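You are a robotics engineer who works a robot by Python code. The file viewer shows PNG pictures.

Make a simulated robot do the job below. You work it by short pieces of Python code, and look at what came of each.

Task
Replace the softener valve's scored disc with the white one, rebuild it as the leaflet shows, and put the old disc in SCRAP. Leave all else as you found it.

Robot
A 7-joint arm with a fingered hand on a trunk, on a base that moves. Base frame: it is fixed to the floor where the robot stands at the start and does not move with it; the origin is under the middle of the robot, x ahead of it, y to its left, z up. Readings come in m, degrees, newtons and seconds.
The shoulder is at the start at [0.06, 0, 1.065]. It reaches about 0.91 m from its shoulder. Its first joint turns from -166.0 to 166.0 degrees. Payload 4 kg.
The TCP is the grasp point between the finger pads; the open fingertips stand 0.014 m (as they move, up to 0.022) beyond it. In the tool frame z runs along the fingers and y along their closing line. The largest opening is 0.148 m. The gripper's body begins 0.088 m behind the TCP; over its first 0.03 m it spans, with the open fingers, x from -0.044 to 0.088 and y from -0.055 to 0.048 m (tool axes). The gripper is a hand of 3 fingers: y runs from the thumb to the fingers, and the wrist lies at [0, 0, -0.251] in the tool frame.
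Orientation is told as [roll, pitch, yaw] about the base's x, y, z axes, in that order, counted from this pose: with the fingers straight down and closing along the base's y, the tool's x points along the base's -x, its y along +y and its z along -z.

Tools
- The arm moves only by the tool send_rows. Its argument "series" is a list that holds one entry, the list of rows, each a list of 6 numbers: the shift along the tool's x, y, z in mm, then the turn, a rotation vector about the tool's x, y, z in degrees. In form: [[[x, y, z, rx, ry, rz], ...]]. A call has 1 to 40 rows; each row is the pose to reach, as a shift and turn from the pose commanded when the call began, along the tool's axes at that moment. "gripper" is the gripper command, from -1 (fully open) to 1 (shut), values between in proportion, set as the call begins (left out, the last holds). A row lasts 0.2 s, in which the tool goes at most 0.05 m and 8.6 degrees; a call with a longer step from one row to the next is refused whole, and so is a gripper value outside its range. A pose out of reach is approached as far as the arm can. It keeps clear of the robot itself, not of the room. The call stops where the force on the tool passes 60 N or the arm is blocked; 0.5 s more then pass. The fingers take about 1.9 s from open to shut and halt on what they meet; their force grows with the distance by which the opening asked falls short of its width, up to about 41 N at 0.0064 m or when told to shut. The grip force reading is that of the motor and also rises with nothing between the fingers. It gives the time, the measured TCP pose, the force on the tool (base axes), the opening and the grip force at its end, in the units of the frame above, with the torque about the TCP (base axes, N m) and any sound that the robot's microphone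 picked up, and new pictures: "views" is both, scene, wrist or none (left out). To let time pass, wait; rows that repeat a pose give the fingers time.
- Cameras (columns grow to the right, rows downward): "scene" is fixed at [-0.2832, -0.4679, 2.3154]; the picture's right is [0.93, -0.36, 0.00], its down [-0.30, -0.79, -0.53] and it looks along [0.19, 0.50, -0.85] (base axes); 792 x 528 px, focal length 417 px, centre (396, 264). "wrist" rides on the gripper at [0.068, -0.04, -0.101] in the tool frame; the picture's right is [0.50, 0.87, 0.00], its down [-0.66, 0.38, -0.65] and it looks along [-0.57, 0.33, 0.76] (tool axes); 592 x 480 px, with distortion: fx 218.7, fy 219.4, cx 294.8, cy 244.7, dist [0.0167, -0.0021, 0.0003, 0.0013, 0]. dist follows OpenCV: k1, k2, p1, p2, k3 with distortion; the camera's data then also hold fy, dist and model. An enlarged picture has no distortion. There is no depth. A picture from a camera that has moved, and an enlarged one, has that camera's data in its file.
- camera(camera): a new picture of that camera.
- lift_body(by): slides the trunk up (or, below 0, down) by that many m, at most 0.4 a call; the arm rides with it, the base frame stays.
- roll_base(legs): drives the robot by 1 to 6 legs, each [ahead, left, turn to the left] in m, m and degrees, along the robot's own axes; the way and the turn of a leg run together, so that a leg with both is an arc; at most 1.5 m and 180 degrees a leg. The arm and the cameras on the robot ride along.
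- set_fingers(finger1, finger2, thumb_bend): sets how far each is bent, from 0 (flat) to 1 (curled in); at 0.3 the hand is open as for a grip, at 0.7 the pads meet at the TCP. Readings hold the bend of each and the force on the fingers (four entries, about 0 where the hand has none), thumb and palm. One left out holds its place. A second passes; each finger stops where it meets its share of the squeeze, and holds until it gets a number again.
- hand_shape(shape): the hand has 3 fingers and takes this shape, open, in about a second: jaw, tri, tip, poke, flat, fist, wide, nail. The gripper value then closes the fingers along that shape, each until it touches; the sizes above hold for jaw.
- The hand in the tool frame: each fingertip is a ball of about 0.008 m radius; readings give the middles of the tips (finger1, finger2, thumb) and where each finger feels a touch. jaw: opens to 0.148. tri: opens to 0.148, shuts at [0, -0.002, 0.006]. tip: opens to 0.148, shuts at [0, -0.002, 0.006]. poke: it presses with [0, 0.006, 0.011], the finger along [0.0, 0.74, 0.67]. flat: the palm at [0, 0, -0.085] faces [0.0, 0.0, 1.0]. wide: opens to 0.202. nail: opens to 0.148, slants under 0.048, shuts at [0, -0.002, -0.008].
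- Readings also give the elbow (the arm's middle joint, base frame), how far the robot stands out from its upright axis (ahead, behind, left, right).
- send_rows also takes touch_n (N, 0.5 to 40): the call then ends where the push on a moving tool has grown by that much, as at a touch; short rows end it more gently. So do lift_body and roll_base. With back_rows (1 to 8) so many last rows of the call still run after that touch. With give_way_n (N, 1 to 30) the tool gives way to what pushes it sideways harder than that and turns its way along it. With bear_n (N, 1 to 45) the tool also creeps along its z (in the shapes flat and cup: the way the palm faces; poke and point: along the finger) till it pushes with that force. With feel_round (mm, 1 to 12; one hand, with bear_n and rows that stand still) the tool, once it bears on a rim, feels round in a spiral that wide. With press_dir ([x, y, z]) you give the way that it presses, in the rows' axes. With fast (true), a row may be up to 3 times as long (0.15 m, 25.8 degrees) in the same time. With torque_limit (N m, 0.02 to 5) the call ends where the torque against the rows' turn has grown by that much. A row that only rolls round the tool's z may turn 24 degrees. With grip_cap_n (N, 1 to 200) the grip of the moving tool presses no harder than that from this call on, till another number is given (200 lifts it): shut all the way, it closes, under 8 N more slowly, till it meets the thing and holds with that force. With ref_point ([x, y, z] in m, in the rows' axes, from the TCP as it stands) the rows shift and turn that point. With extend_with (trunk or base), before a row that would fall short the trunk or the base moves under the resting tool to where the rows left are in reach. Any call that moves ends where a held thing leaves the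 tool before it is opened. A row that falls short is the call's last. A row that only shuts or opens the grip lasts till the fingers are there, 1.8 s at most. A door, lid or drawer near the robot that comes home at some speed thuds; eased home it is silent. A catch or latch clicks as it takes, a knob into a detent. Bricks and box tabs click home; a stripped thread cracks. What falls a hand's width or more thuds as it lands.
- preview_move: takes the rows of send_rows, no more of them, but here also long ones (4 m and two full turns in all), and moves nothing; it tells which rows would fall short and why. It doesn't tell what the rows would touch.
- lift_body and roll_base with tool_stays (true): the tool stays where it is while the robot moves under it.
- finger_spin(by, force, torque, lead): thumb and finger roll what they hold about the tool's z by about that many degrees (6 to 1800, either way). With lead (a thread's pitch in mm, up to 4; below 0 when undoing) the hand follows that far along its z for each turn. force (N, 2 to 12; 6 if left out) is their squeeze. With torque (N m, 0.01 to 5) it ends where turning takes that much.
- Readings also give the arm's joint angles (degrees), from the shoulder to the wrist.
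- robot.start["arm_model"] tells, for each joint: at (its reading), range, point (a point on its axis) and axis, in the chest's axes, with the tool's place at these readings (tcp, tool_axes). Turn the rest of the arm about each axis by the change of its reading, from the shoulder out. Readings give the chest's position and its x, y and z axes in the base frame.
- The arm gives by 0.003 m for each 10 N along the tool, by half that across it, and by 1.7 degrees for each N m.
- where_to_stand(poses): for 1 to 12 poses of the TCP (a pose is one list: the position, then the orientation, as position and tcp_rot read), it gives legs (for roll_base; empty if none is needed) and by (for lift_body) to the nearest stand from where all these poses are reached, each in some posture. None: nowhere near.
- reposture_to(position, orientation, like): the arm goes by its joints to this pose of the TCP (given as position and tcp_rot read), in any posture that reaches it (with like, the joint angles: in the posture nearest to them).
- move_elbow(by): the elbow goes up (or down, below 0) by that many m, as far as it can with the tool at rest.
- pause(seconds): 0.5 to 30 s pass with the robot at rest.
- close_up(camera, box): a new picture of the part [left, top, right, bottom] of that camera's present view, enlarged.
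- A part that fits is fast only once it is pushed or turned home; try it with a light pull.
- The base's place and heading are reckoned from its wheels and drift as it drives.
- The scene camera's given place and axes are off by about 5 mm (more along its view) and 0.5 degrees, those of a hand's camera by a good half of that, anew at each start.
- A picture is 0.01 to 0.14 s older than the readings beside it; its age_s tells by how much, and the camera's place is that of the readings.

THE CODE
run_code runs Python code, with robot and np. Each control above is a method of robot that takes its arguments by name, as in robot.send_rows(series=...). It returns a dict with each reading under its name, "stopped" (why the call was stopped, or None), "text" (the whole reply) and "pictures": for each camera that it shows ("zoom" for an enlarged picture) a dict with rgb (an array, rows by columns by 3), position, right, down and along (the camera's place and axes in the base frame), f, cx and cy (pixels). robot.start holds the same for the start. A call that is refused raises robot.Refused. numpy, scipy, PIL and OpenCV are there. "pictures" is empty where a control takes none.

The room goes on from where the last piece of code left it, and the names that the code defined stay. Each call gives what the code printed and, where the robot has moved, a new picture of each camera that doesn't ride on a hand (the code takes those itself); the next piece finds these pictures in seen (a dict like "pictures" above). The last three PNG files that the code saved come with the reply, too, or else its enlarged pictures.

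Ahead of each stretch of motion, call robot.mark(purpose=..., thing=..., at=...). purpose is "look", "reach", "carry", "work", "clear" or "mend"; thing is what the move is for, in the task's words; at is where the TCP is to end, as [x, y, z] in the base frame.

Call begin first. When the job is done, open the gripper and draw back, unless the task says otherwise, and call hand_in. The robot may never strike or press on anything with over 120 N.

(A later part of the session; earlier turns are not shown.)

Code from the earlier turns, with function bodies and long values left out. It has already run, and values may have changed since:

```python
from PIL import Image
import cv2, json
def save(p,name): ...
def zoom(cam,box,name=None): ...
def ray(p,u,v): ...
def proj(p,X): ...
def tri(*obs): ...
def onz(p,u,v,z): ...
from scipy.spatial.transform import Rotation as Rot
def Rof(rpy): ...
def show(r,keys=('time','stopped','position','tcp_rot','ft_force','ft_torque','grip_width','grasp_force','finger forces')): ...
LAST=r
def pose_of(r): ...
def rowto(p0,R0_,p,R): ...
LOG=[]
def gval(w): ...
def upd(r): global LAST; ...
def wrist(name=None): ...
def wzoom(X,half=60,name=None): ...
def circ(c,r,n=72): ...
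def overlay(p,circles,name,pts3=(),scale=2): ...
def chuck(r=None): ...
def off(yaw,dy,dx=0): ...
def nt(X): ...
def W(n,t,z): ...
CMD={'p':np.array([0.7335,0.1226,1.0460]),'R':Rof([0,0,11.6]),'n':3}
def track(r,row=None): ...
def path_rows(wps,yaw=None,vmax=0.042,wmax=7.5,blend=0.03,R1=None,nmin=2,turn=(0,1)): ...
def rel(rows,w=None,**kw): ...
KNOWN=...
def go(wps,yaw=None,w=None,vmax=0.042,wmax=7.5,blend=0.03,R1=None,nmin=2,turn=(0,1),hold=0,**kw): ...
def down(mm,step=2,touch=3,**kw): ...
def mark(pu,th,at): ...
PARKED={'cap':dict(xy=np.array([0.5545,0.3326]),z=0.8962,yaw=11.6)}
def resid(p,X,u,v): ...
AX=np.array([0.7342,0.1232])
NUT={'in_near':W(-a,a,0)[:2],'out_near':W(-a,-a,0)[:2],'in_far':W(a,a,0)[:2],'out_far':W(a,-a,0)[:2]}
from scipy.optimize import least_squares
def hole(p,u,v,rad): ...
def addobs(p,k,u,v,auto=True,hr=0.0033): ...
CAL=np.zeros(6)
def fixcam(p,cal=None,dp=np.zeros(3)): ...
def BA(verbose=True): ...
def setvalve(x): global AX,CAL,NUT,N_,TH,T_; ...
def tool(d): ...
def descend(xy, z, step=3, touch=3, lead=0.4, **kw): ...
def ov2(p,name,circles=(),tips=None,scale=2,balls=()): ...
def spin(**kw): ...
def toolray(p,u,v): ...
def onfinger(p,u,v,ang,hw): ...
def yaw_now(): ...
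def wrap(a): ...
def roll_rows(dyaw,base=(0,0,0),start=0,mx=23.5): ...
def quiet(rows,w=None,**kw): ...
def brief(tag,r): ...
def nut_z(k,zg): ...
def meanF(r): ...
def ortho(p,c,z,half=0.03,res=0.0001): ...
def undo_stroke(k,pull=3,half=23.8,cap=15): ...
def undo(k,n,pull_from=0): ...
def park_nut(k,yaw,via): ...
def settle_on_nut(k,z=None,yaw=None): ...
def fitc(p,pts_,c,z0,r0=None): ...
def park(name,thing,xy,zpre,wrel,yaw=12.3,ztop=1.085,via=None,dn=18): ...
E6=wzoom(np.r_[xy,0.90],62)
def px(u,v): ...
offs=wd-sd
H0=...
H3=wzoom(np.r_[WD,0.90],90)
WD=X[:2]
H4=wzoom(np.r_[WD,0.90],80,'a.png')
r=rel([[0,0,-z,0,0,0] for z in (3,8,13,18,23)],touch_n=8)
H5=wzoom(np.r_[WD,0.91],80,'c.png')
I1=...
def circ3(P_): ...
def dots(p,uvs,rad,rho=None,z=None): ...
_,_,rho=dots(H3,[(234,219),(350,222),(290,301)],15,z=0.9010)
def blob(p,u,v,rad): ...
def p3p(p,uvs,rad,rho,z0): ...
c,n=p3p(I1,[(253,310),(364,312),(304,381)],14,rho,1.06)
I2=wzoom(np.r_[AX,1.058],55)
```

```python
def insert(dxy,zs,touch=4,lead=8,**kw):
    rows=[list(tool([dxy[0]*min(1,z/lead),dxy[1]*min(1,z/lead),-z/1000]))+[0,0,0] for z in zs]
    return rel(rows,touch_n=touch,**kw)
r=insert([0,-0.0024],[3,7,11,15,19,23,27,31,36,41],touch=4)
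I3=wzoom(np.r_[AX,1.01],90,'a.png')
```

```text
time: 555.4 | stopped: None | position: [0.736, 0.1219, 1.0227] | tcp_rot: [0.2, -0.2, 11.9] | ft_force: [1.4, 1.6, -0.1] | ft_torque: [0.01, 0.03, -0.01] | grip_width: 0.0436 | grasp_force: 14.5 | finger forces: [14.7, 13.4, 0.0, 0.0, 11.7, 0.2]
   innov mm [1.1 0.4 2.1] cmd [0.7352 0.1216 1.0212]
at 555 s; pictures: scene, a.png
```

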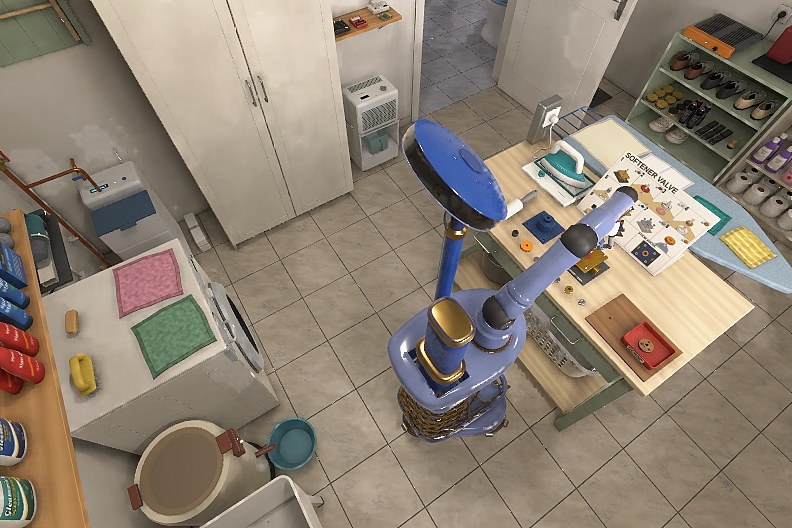

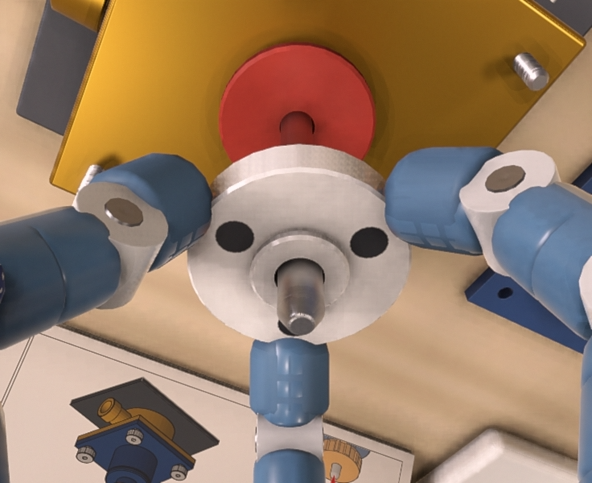

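```python
r=insert([0.0002,0.0003],list(range(5,56,5))+[58,60.5,62.5,64.5,66.5,68.5,70.5],touch=5)
I4=wzoom(np.r_[AX,0.957],80); ov2(I4,'a.png',[(*AX,0.959,0.025),(*AX,0.963,0.011),(*AX,0.948,0.025)])
```

```text
time: 559.2 | stopped: stopped in row 17: the force on the tool changed by as much as was asked; the commanded pose now lies on the row's line, as far along as the tool got | position: [0.7355, 0.1219, 0.9598] | tcp_rot: [0.1, -0.1, 11.9] | ft_force: [-0.7, 0.2, 1.0] | ft_torque: [-0.03, 0.02, 0.04] | grip_width: 0.0439 | grasp_force: 13.7 | finger forces: [14.8, 12.0, 0.0, 0.1, 13.3, 0.0]
   >> stopped in row 17: the force on the tool changed by as much as was asked; the commanded pose now lies on the row's line, as far along as the tool got
at 559 s; pictures: scene, a.png
```

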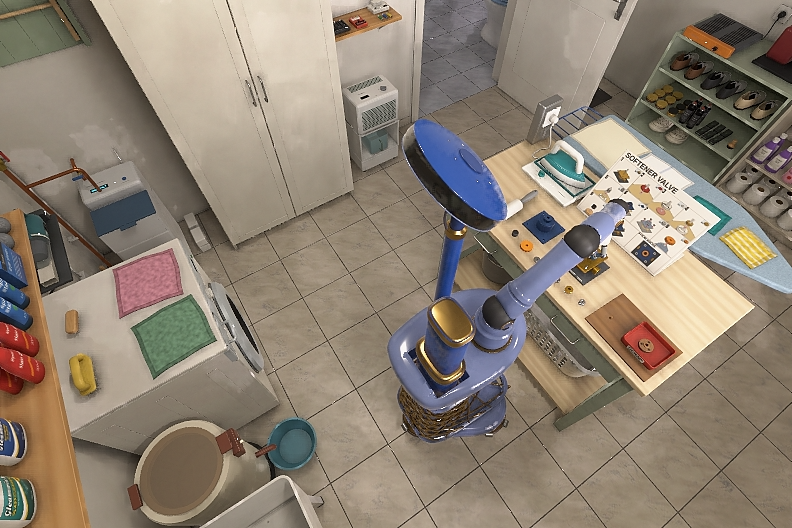

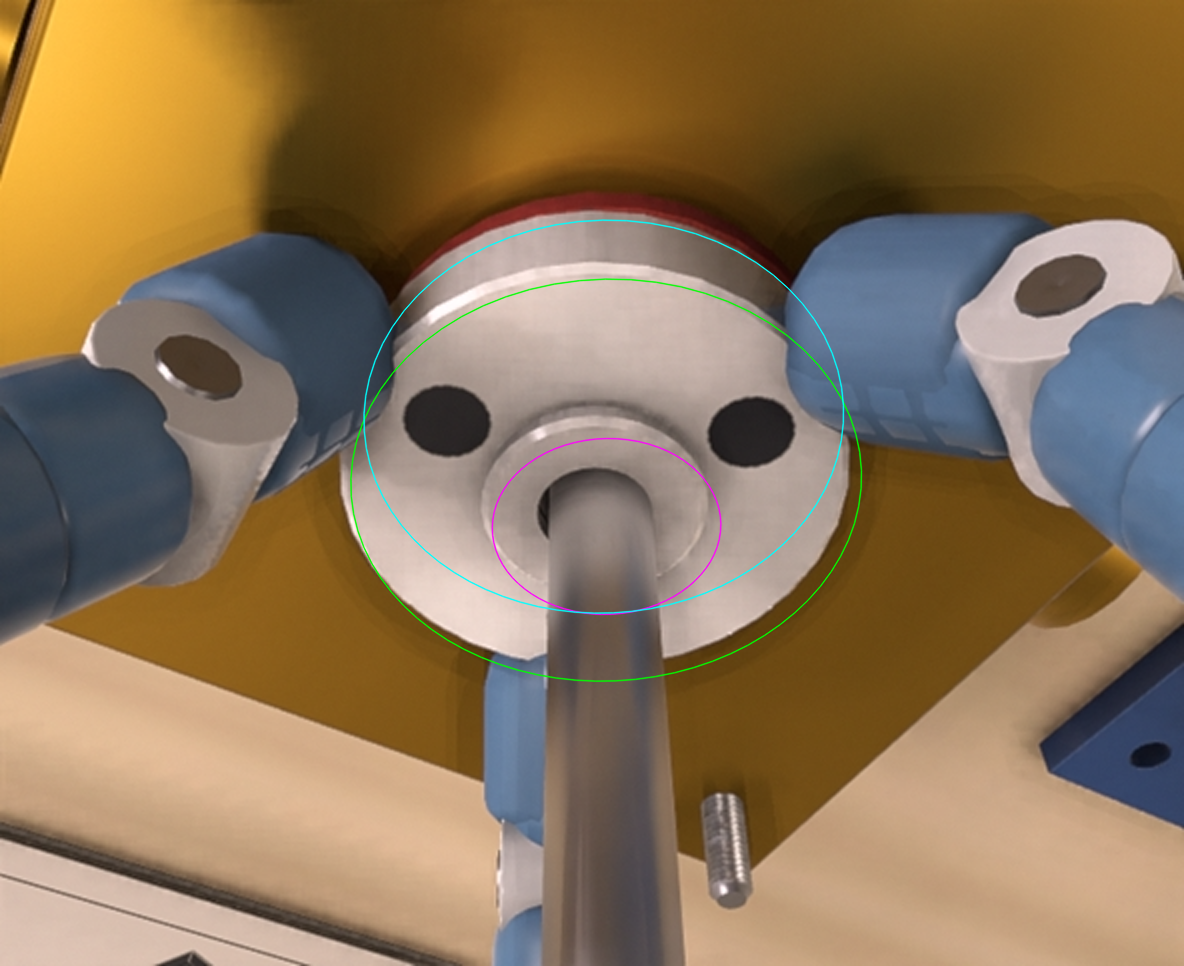

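```python
mark('clear','white disc',CMD['p'])
rel([[0]*6],w=0.060)
I5=wzoom(np.r_[AX,0.957],80)
xy=PARKED['washer']['xy']
mark('reach','brass washer',np.r_[xy,0.907])
p=CMD['p'].copy()
go([[p[0],p[1],1.085],np.r_[xy,1.06],np.r_[xy,0.925]],yaw=12.3,w=0.042,blend=0.02,vmax=0.038,hold=1)
J1=wzoom(np.r_[xy,0.90],50); ov2(J1,'a.png',[(*xy,0.904,0.015),(*xy,0.896,0.015),(*xy,0.884,0.012)])
zoom('scene',[560,230,610,275],'b.png');
```

```text
time: 560.5 | stopped: None | position: [0.7356, 0.1218, 0.9594] | tcp_rot: [0.1, -0.1, 11.9] | ft_force: [-0.3, 0.4, 0.0] | ft_torque: [0.01, -0.04, -0.05] | grip_width: 0.0592 | grasp_force: 0.1 | finger forces: [0.0, 0.0, 0.1, 0.1, 0.0, 0.0]
   >> mean force: [-0.01, 0.4, 0.66]
   innov mm [ 0.1 -0.1 -0.4] cmd [0.7356 0.1218 0.9596]
time: 563.9 | stopped: None | position: [0.6112, 0.0182, 0.9247] | tcp_rot: [-0.1, -0.1, 12.4] | ft_force: [0.4, -0.3, -0.6] | ft_torque: [0.0, -0.01, -0.03] | grip_width: 0.04 | grasp_force: 0.1 | finger forces: [0.1, 0.1, 0.0, 0.0, 0.0, 0.0]
   innov mm [ 0.5 -2.6 -0.3] cmd [0.6108 0.0199 0.9249]
at 564 s; pictures: scene, a.png, b.png
```

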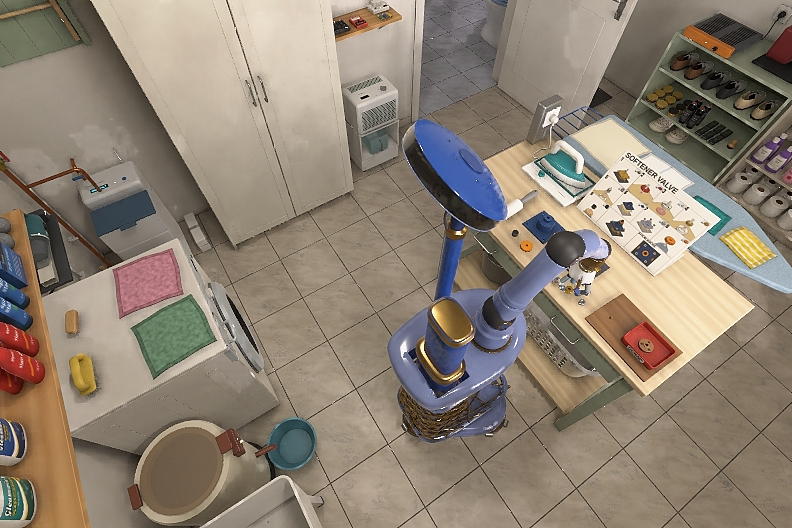

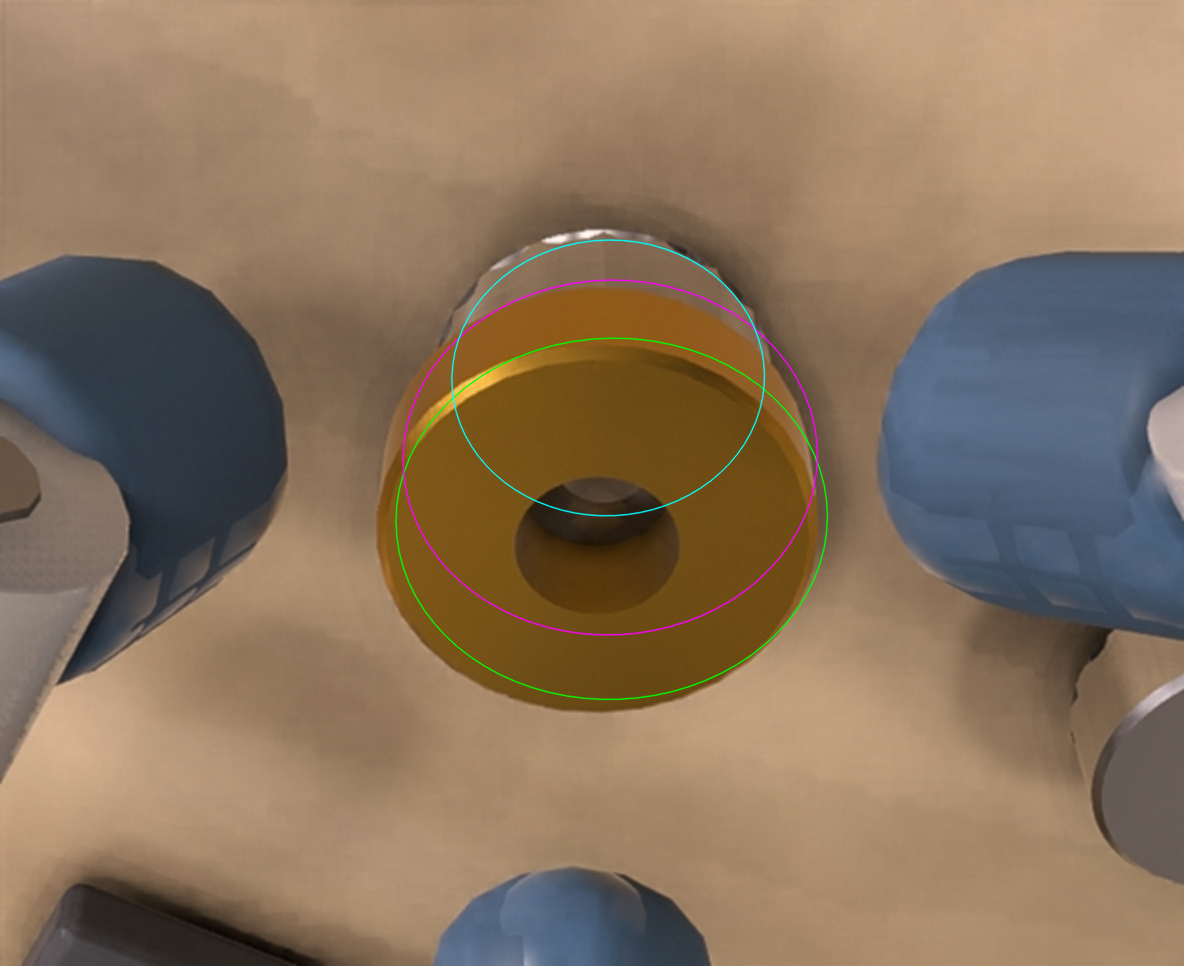

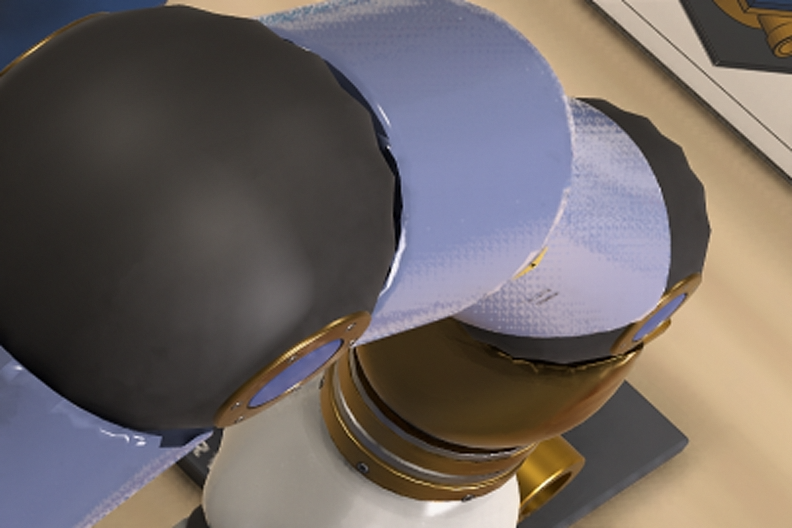

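```python
allp=[v for k_,v in list(globals().items()) if isinstance(v,dict) and 'tcp' in v and 'rgb' in v]
cp=np.array([p['tcp'][1].T@(p['position']-p['tcp'][0]) for p in allp]); print(len(allp),cp.mean(0),cp.std(0))
ax={a_:np.mean([p['tcp'][1].T@p[a_] for p in allp],0) for a_ in ('right','down','along')}; print(ax, np.std([p['tcp'][1].T@p['along'] for p in allp],0))
CAMT=cp.mean(0)
def toolpic(p):
    q=dict(p); dR=Rot.from_rotvec(CAL[3:],degrees=True).as_matrix(); q['position']=CAMT+CAL[:3]/1000
    for a_ in ax: q[a_]=dR@ax[a_]/np.linalg.norm(ax[a_])
    return q
def fit_ext(p,r_,left=None,right=None,top=None,bot=None,z=None,sc=2):
    q=toolpic(p)
    def f(x):
        c=[x[0],x[1],x[2] if z is None else z]; uv=(proj(q,circ(c,r_,180))+0.5)*sc-0.5; res=[]
        for val,m in ((left,uv[:,0].min()),(right,uv[:,0].max()),(top,uv[:,1].min()),(bot,uv[:,1].max())):
            if val is not None: res.append(m-val)
        return res+[0,0]
    s=least_squares(f,[0,0,0.01],x_scale=0.001); c=s.x.copy()
    if z is not None: c[2]=z
    print('tool mm',np.round(c*1000,1),'res',np.round(s.fun,1)); return c
fit_ext(J1,0.015,377,819,345,711)
fit_ext(E6,0.015,428,820,484,790)
fit_ext(PARKED['washer']['pic'],0.015,225,375,200,319,sc=1)
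fit_ext(I2,0.025,262,997,197,783)
```

```text
68 [ 0.069  -0.0405 -0.1017] [0.001  0.0009 0.0008]
{'right': array([0.5002, 0.8659, 0.0001]), 'down': array([-0.6551,  0.3785, -0.6539]), 'along': array([-0.5663,  0.327 ,  0.7566])} [0.0013 0.0012 0.001 ]
tool mm [-0.1  1.6 18.2] res [ 0.7 -0.7 -0.8  0.9  0.   0. ]
tool mm [1.3 0.9 2.7] res [ 1.6 -1.6 -1.9  2.2  0.   0. ]
tool mm [1.1 1.5 3.2] res [ 0.1 -0.1 -0.2  0.2  0.   0. ]
tool mm [1.2 1.4 1.7] res [ 0. -0. -0.  0.  0.  0.]
at 564 s; pictures: none, as the robot has not moved
```

```python
rel([[-0.3,0.5,6,0,0,0],[-0.5,1.0,13,0,0,0],[-0.5,1.0,16.8,0,0,0]])
rel([[0]*6]*3,gripper=1,grip_cap_n=12); c=chuck(); print(LAST.get('touch'))
J2=wzoom(np.r_[xy,0.903],50,'b.png')
```

```text
time: 564.9 | stopped: None | position: [0.6119, 0.0207, 0.9101] | tcp_rot: [-0.1, -0.2, 12.3] | ft_force: [0.0, 1.0, 0.2] | ft_torque: [-0.01, 0.01, 0.01] | grip_width: 0.04 | grasp_force: 0.0 | finger forces: [0.0, 0.0, 0.1, 0.0, 0.1, 0.0]
   innov mm [ 0.8 -0.3  2. ] cmd [0.6114 0.0209 0.9087]
time: 566.4 | stopped: None | position: [0.6118, 0.0207, 0.91] | tcp_rot: [-0.1, -0.2, 12.3] | ft_force: [1.8, 0.3, 0.0] | ft_torque: [-0.02, -0.02, 0.01] | grip_width: 0.0241 | grasp_force: 12.0 | finger forces: [11.5, 10.7, 0.1, 0.1, 11.5, 0.2]
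   >> mean force: [0.02, 0.05, 0.38]
   innov mm [ 0.4 -0.2  1.3] cmd [0.6115 0.0208 0.9091]
chuck tool [0.0008 0.0005 0.0059] dia 0.0236 world [0.6109 0.021  0.9041] tips [[0.0182, 0.0099, 0.0057], [-0.0171, 0.0089, 0.0053], [-0.0001, -0.0193, 0.0068]]
[[0.0149, 0.0083, 0.0056], [-0.0127, 0.0075, 0.0049], [0.001, -0.014, 0.0059]]
at 566 s; pictures: scene, b.png
```

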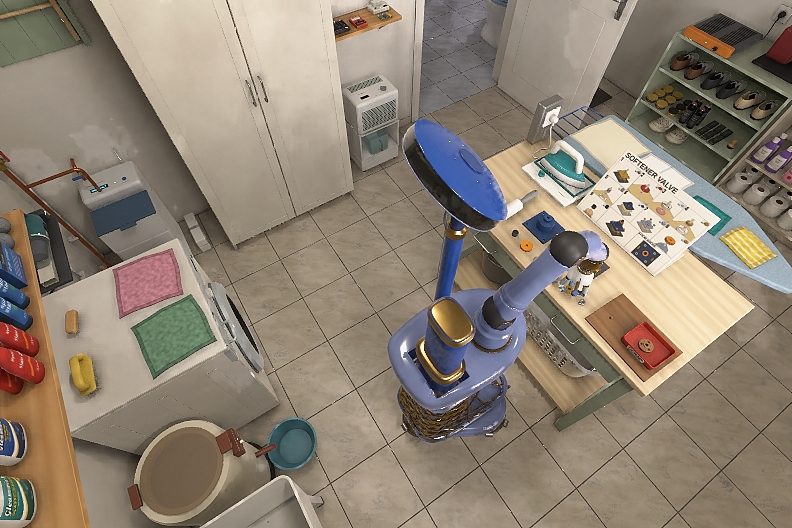

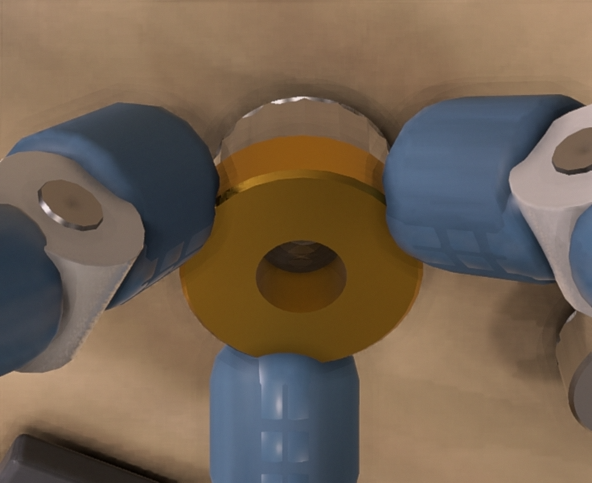

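```python
fit_ext(J2,0.015,180,423,170,None,sc=1)
mark('carry','brass washer',np.r_[AX,0.973])
p=CMD['p'].copy()
go([[p[0],p[1],1.03],W(-0.06,-0.03,1.095),W(0,0,1.095),W(0,0,1.08)],yaw=12.3,blend=0.025,vmax=0.036,hold=1)
chuck(); J3=wzoom(np.r_[AX,1.055],55); ov2(J3,'a.png',[(*AX,1.0374,0.0025)])
```

```text
tool mm [0.9 1.2 1.4] res [ 0. -0. -0.  0.  0.]
time: 569.5 | stopped: None | position: [0.7328, 0.1232, 1.0815] | tcp_rot: [-0.3, 0.1, 12.3] | ft_force: [0.0, 0.0, -0.4] | ft_torque: [-0.02, 0.04, 0.01] | grip_width: 0.0241 | grasp_force: 11.5 | finger forces: [12.2, 9.9, 0.0, 0.0, 11.8, 0.0]
   innov mm [-1.3 -0.5  1.5] cmd [0.7337 0.1235 1.0804]
chuck tool [0.0014 0.0001 0.0057] dia 0.0229 world [0.7314 0.123  1.0758] tips [[0.0182, 0.0099, 0.0057], [-0.015, 0.0106, 0.0047], [-0.0001, -0.0193, 0.0068]]
at 569 s; pictures: scene, a.png
```

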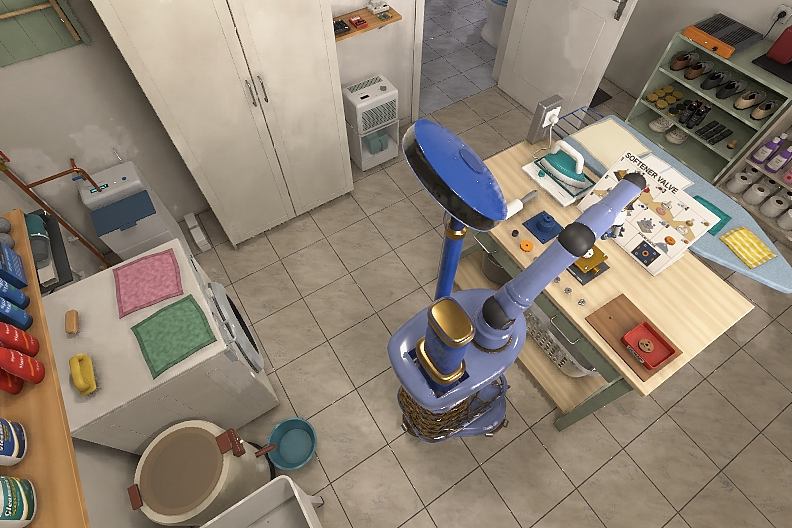

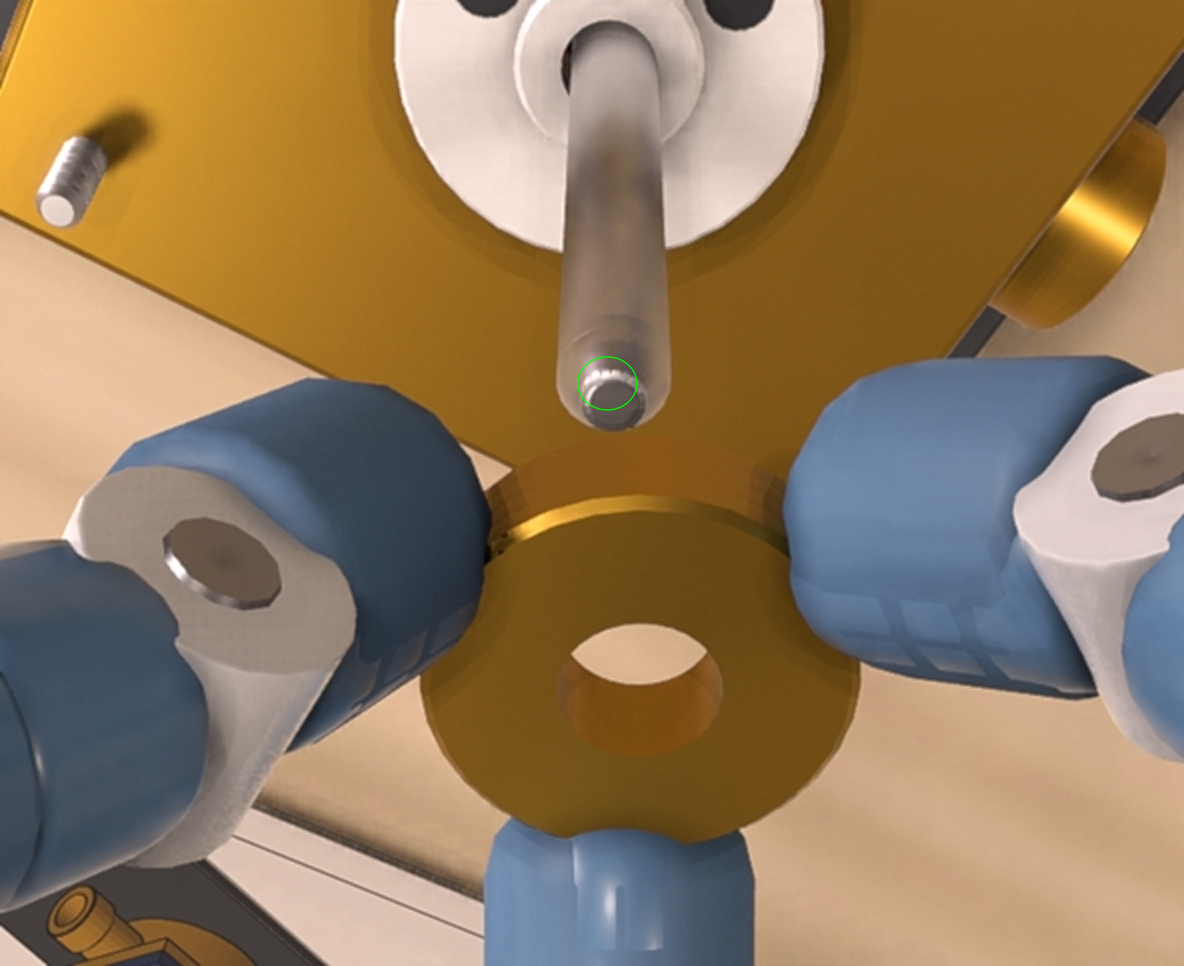

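```python
def tpt(p,u,v,z,sc=2): return onz(toolpic(p),(u+0.5)/sc-0.5,(v+0.5)/sc-0.5,z)
def vert_tool(): return CMD['R'].T@np.array([0,0,-1.])
wv=fit_ext(J3,0.015,421,860,494,None)
zt=(CMD['p'][2]+LAST['position'][2]+J3['position'][2]+CAMT[2])/3
st=tpt(J3,613,402,zt-1.0374); sb=tpt(J3,612,65,zt-0.9635); so=tpt(J3,57,210,zt-0.961)
print('stem tip',st*1000,'stem base',sb*1000,'vertical',vert_tool(),'stud',(CMD['R']@(so-st))[:2]-(NUT['out_far']-AX))
vt=vert_tool(); d=st-vt*(st[2]-wv[2]-0.008)/vt[2]-(wv+[0,0,0.008]); dw=CMD['R']@d; print('shift world mm',dw*1000)
r=insert(dw[:2],[5,10,15,20,25,30,34,38,42,46,50,55,60],touch=4,lead=20)
J4=wzoom(np.r_[AX,1.01],70,'a.png')
```

```text
tool mm [1.1 1.  1.7] res [-0.  0.  0.  0.  0.]
stem tip [-1.5068  0.4897 43.2763] stem base [ -0.0369  -0.218  117.1763] vertical [-0.0005  0.0016  1.    ] stud [-0.0016 -0.0004]
shift world mm [ 2.607  -0.0027 -0.0004]
time: 572.6 | stopped: None | position: [0.7362, 0.1232, 1.0186] | tcp_rot: [-0.2, 0.2, 12.3] | ft_force: [-0.9, 0.5, -0.1] | ft_torque: [0.0, 0.0, -0.02] | grip_width: 0.0239 | grasp_force: 12.1 | finger forces: [12.3, 9.3, 0.1, 0.0, 11.9, 0.0]
   innov mm [-0.1 -0.3 -1.8] cmd [0.7363 0.1234 1.0199]
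at 573 s; pictures: scene, a.png
```

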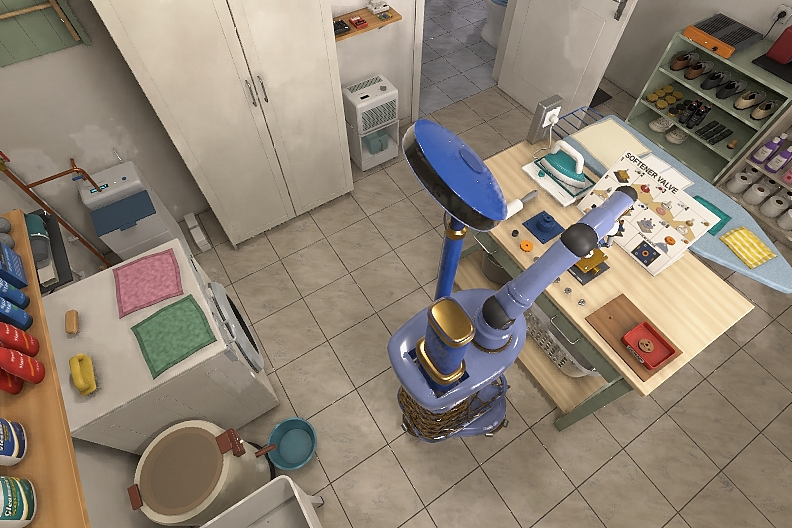

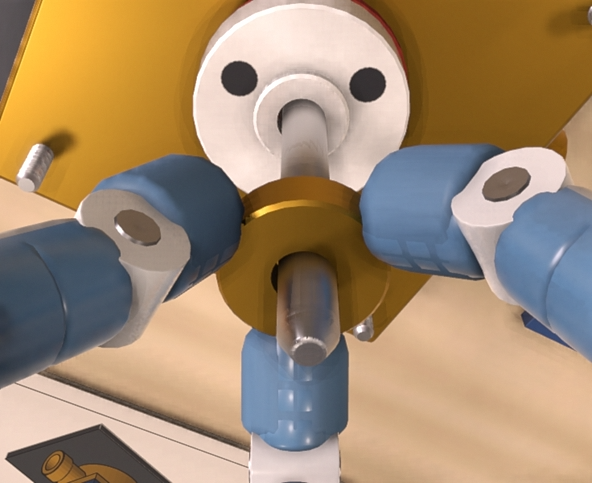

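```python
r=insert([-0.0004,0.0002],list(range(5,41,5))+[43,45.5,47.5,49.5,51.5,53.5,55.5],touch=4)
mark('clear','brass washer',CMD['p'])
rel([[0]*6],w=0.040)
J5=wzoom(np.r_[AX,0.965],70); ov2(J5,'b.png',[(*AX,0.971,0.015),(*AX,0.959,0.025)])
xy=PARKED['spring']['xy']
mark('reach','spring',np.r_[xy,0.898])
p=CMD['p'].copy()
go([[p[0],p[1],1.085],np.r_[xy,1.06],np.r_[xy,0.922]],yaw=12.3,w=0.034,blend=0.02,vmax=0.038,hold=1)
L1=wzoom(np.r_[xy,0.90],50); ov2(L1,'a.png',[(*xy,0.902,0.0105),(*xy,0.884,0.0105)])
```

```text
time: 575.6 | stopped: stopped in row 13: the force on the tool changed by as much as was asked; the commanded pose now lies on the row's line, as far along as the tool got | position: [0.7354, 0.123, 0.9697] | tcp_rot: [-0.3, 0.1, 12.3] | ft_force: [0.5, -0.8, 2.1] | ft_torque: [0.02, -0.01, -0.02] | grip_width: 0.0249 | grasp_force: 12.3 | finger forces: [12.8, 10.6, 0.0, 0.0, 13.5, 0.1]
   >> stopped in row 13: the force on the tool changed by as much as was asked; the commanded pose now lies on the row's line, as far along as the tool got
time: 577.1 | stopped: None | position: [0.7366, 0.125, 0.9705] | tcp_rot: [-0.3, 0.1, 12.3] | ft_force: [0.7, -0.5, 0.2] | ft_torque: [-0.04, 0.01, -0.03] | grip_width: 0.0411 | grasp_force: 0.1 | finger forces: [0.0, 0.0, 0.0, 0.1, 0.0, 0.0]
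   >> mean force: [0.08, 0.08, 0.88]
   innov mm [1.2 2.  0.8] cmd [0.736  0.124  0.9701]
time: 580.8 | stopped: None | position: [0.6321, -0.0411, 0.9214] | tcp_rot: [0.1, 0.2, 12.3] | ft_force: [-0.4, -0.3, 0.8] | ft_torque: [0.02, -0.01, 0.0] | grip_width: 0.0347 | grasp_force: 0.0 | finger forces: [0.0, 0.0, 0.1, 0.1, 0.1, 0.0]
   innov mm [-0.1  0.3 -0.6] cmd [ 0.6322 -0.0413  0.9218]
at 581 s; pictures: scene, b.png, a.png
```

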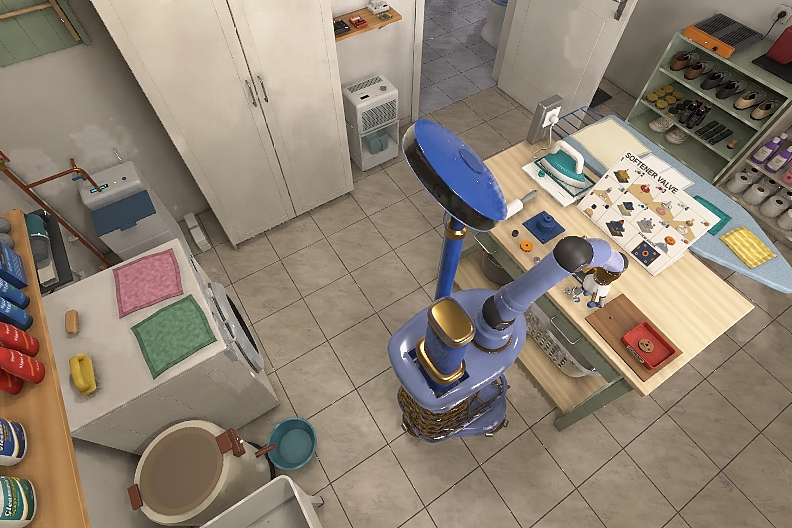

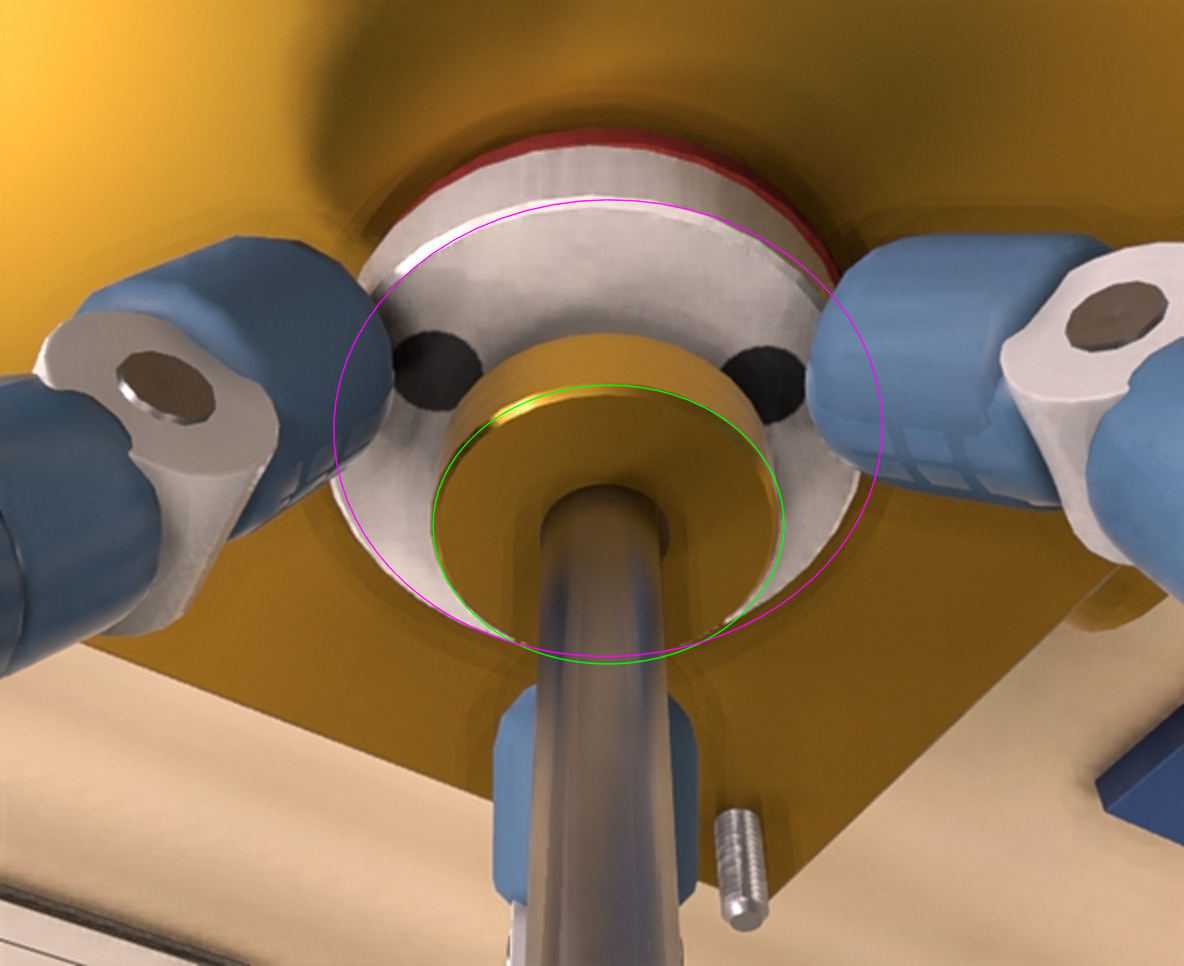

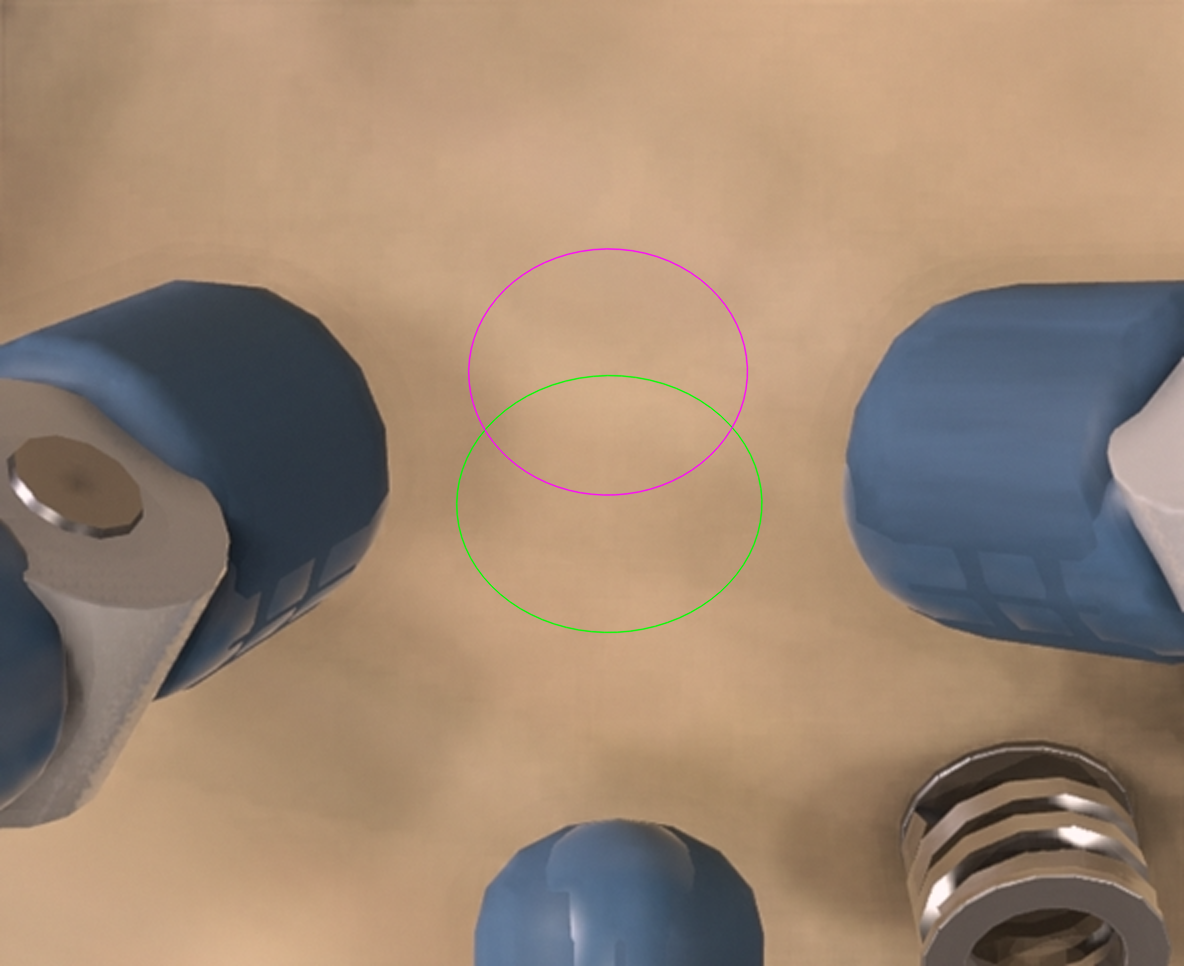

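```python
L1f=wrist('a.png')
zoom('scene',[545,265,625,325],'b.png')
print(PARKED['spring']['xy'],xy,LAST['position'])
for l in LOG[-3:]: print(l['text'][-300:])
```

```text
[ 0.6322 -0.0414] [ 0.6322 -0.0414] [0.6321, -0.0411, 0.9214]
 0.344, 0.319, 0.302]
chest position: [0.1895, -0.0408, 1.0655]
chest axes: [[0.9794, 0.2018, -0.0001], [-0.2018, 0.9794, 0.0], [0.0001, 0.0001, 1.0]]
stopped in row 13: the force on the tool changed by as much as was asked; the commanded pose now lies on the row's line, as far along as the tool got
about the tool's z of: [300.0, -120.0]
trunk travel left (down, up): [-0.5, 0.09]
robot x, y, heading: [0.1914, -0.0399, 11.5]
stands out: [0.632, 0.344, 0.319, 0.302]
chest position: [0.1895, -0.0408, 1.0656]
chest axes: [[0.9794, 0.2018, -0.0001], [-0.2018, 0.9794, -0.0001], [0.0001, 0.0001, 1.0]]
a turn about the tool's z of: [330.0, -120.0]
trunk travel left (down, up): [-0.5, 0.09]
robot x, y, heading: [0.1914, -0.0399, 11.5]
stands out: [0.495, 0.344, 0.319, 0.302]
chest position: [0.1895, -0.0409, 1.0656]
chest axes: [[0.9794, 0.2018, -0.0001], [-0.2018, 0.9794, 0.0], [0.0001, 0.0, 1.0]]
at 581 s; pictures: a.png, b.png
```

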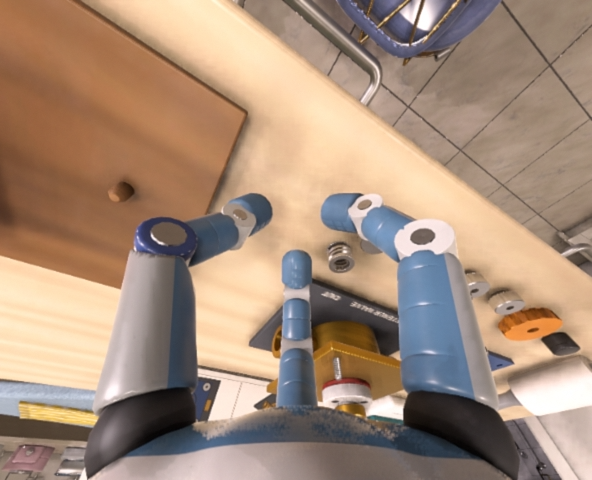

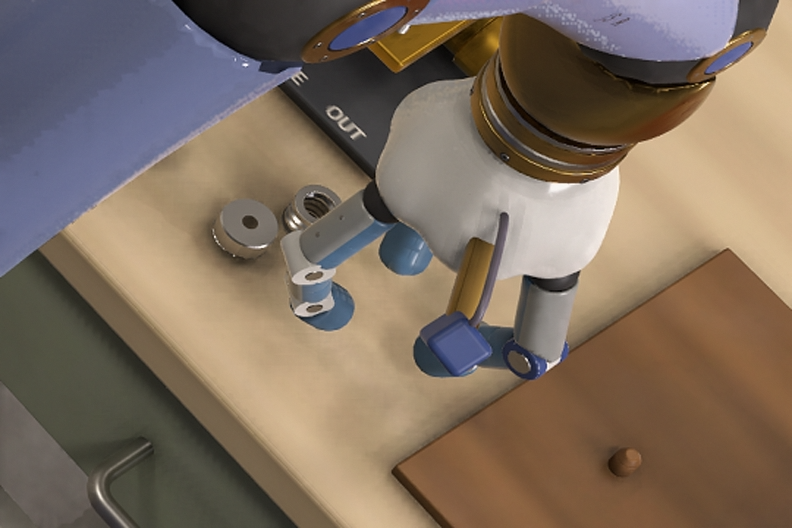

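```python
Xs=onz(fixcam(L1f),340.5,263,0.902); print('spring',Xs,nt(Xs),'was',nt(PARKED['spring']['xy']))
L2=zoom('wrist',[300,215,400,295],'a.png'); L2['tcp']=L1f['tcp']
L3=zoom('wrist',[440,250,592,380],'b.png'); L3['tcp']=L1f['tcp']
SS=zoom('scene',[545,265,625,325]); SS['position']=SS['position']+offs
print('nut',onz(SS,249,222,0.897),PARKED['out_near']['xy'],'spring',onz(SS,314,204,0.902))
for k_,(u,v) in dict(out_far=(476,288),in_far=(506,307),knob=(532,330)).items(): print(k_,onz(fixcam(L1f),u,v,0.897),PARKED[k_]['xy'])
```

```text
spring [0.6403 0.0138 0.902 ] [-0.1151 -0.0873] was [-0.1347 -0.1395]
nut [0.6093 0.023  0.897 ] [0.611  0.0198] spring [0.6379 0.0188 0.902 ]
out_far [0.5816 0.1333 0.897 ] [0.5954 0.0776]
in_far [0.5734 0.1862 0.897 ] [0.5843 0.1323]
knob [0.5687 0.2567 0.897 ] [0.5695 0.2593]
at 581 s; pictures: a.png, b.png
```

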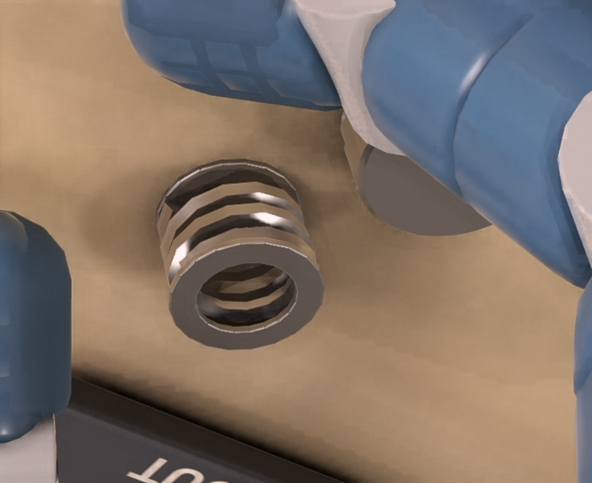

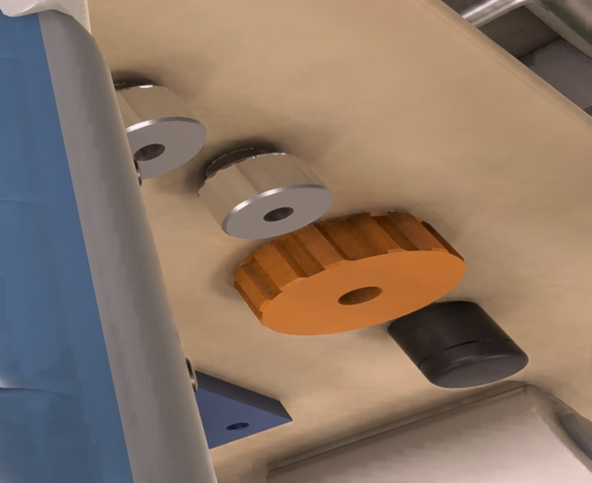

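```python
import inspect
_old=path_rows
def path_rows(wps,yaw=None,vmax=0.042,wmax=7.5,blend=0.03,R1=None,nmin=2,turn=(0,1)):
    p0,Ra=CMD['p'],CMD['R']
    Rb=R1 if R1 is not None else (Rof([0,0,yaw]) if yaw is not None else Ra)
    Ps=[p0]+[np.array(w,float) for w in wps]
    dense=[Ps[0]]
    for i in range(1,len(Ps)-1):
        a,b,c=Ps[i-1],Ps[i],Ps[i+1]
        la,lc=np.linalg.norm(a-b),np.linalg.norm(c-b)
        if la<1e-6 or lc<1e-6: continue
        A=b+(a-b)/la*min(blend,la*0.5); C=b+(c-b)/lc*min(blend,lc*0.5)
        for s in np.linspace(0,1,12): dense.append((1-s)**2*A+2*s*(1-s)*b+s*s*C)
    dense.append(Ps[-1]); dense=np.array(dense)
    cum=np.r_[0,np.cumsum(np.linalg.norm(np.diff(dense,axis=0),axis=1))]; L=cum[-1]
    rv=Rot.from_matrix(Ra.T@Rb).as_rotvec(degrees=True); ang=np.linalg.norm(rv)
    for n in range(nmin,39):
        t=np.arange(0,n+1)/n
        s=0.08*t+0.92*(0.5-0.5*np.cos(np.pi*t))
        sr=np.clip((s-turn[0])/(turn[1]-turn[0]),0,1)
        if np.max(np.diff(s))*L<=vmax and np.max(np.diff(sr))*ang<=wmax: break
    rows=[]
    for si,sri in zip(s[1:],sr[1:]):
        p=np.array([np.interp(si*L,cum,dense[:,k]) for k in range(3)])
        rows.append([float(x) for x in np.r_[np.round(Ra.T@(p-p0)*1000,3),np.round(rv*sri,3)]])
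    return rows
xy=np.array([0.6400,0.0148])
mark('mend','spring',np.r_[xy,0.899])
p=CMD['p'].copy()
go([[p[0],p[1]+0.01,0.942],np.r_[xy,0.942],np.r_[xy,0.926]],yaw=-42,w=0.031,blend=0.015,vmax=0.02,wmax=8)
L4=wzoom(np.r_[xy,0.90],60); ov2(L4,'a.png',[(*xy,0.902,0.0105),(*xy,0.884,0.0105)]); wrist('b.png');
```

```text
time: 583.4 | stopped: None | position: [0.6406, 0.0146, 0.9261] | tcp_rot: [-0.1, 0.1, -41.8] | ft_force: [0.6, 0.1, 0.7] | ft_torque: [0.02, -0.02, 0.01] | grip_width: 0.0311 | grasp_force: 0.2 | finger forces: [0.0, 0.1, 0.1, 0.0, 0.1, 0.0]
   innov mm [ 0.6 -0.2  0.1] cmd [0.6402 0.0147 0.926 ]
at 583 s; pictures: scene, a.png, b.png
```

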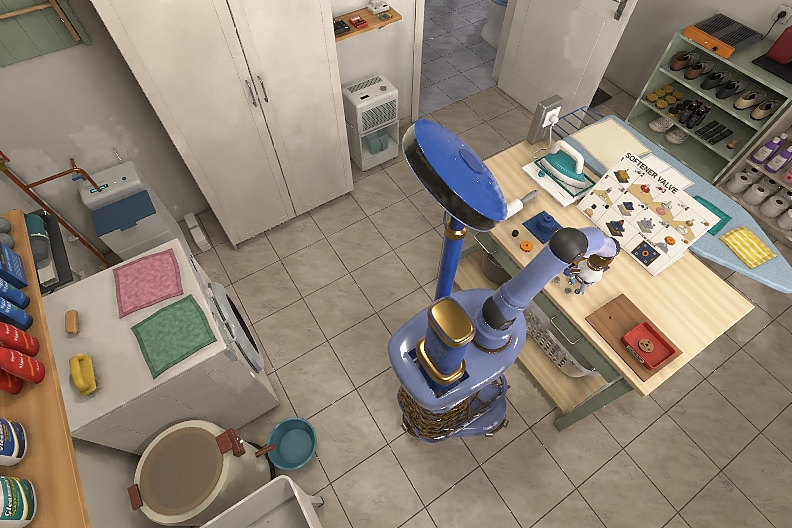

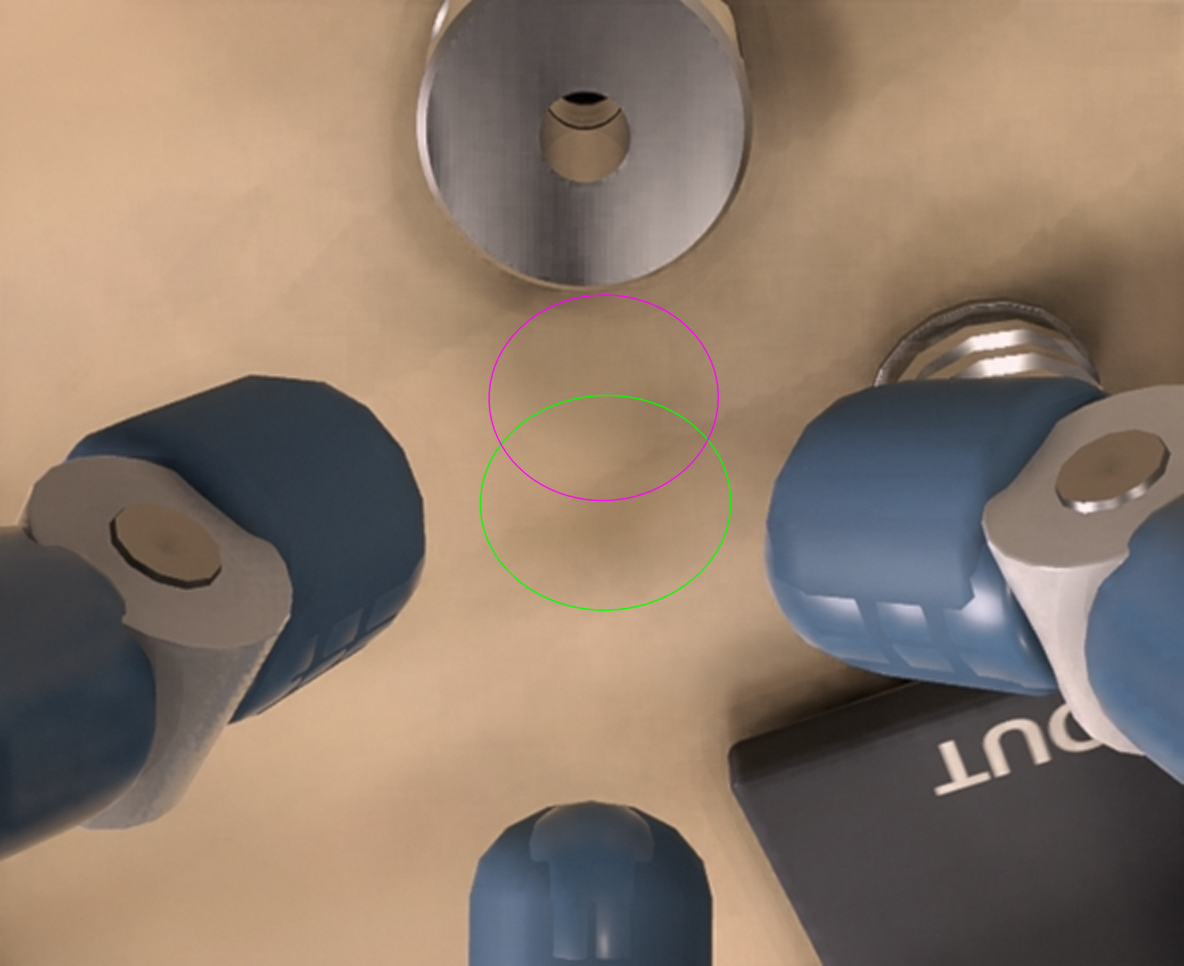

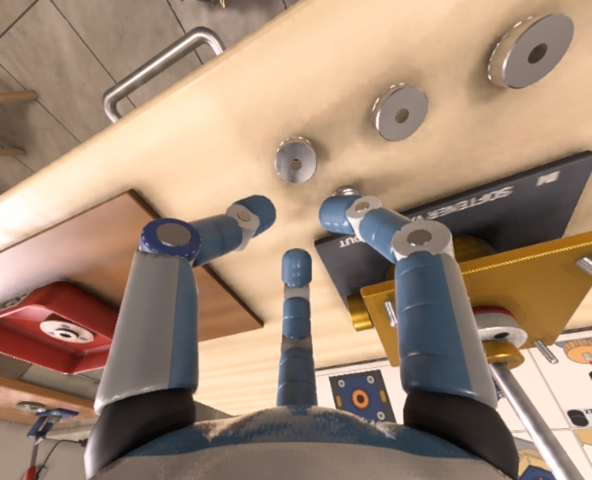

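```python
ims=[]
for i in range(4):
    p=zoom('wrist',[280,120,420,260]); ims.append(p['rgb'])
    r=upd(robot.pause(seconds=1.0)); print(r['time'],[l for l in r['text'].split('\n') if l.split(':')[0] not in KNOWN])
Image.fromarray(np.vstack([np.hstack(ims[:2]),np.hstack(ims[2:])]).astype(np.uint8)).save('a.png')
zoom('scene',[550,262,600,305],'b.png');
```

```text
584.4 ['mean force: [-0.29, -0.25, 0.15]']
585.4 ['mean force: [0.17, -0.1, 0.02]']
586.4 ['mean force: [-0.06, -0.35, 0.07]']
587.4 ['mean force: [0.15, 0.24, -0.04]']
at 587 s; pictures: scene, a.png, b.png
```

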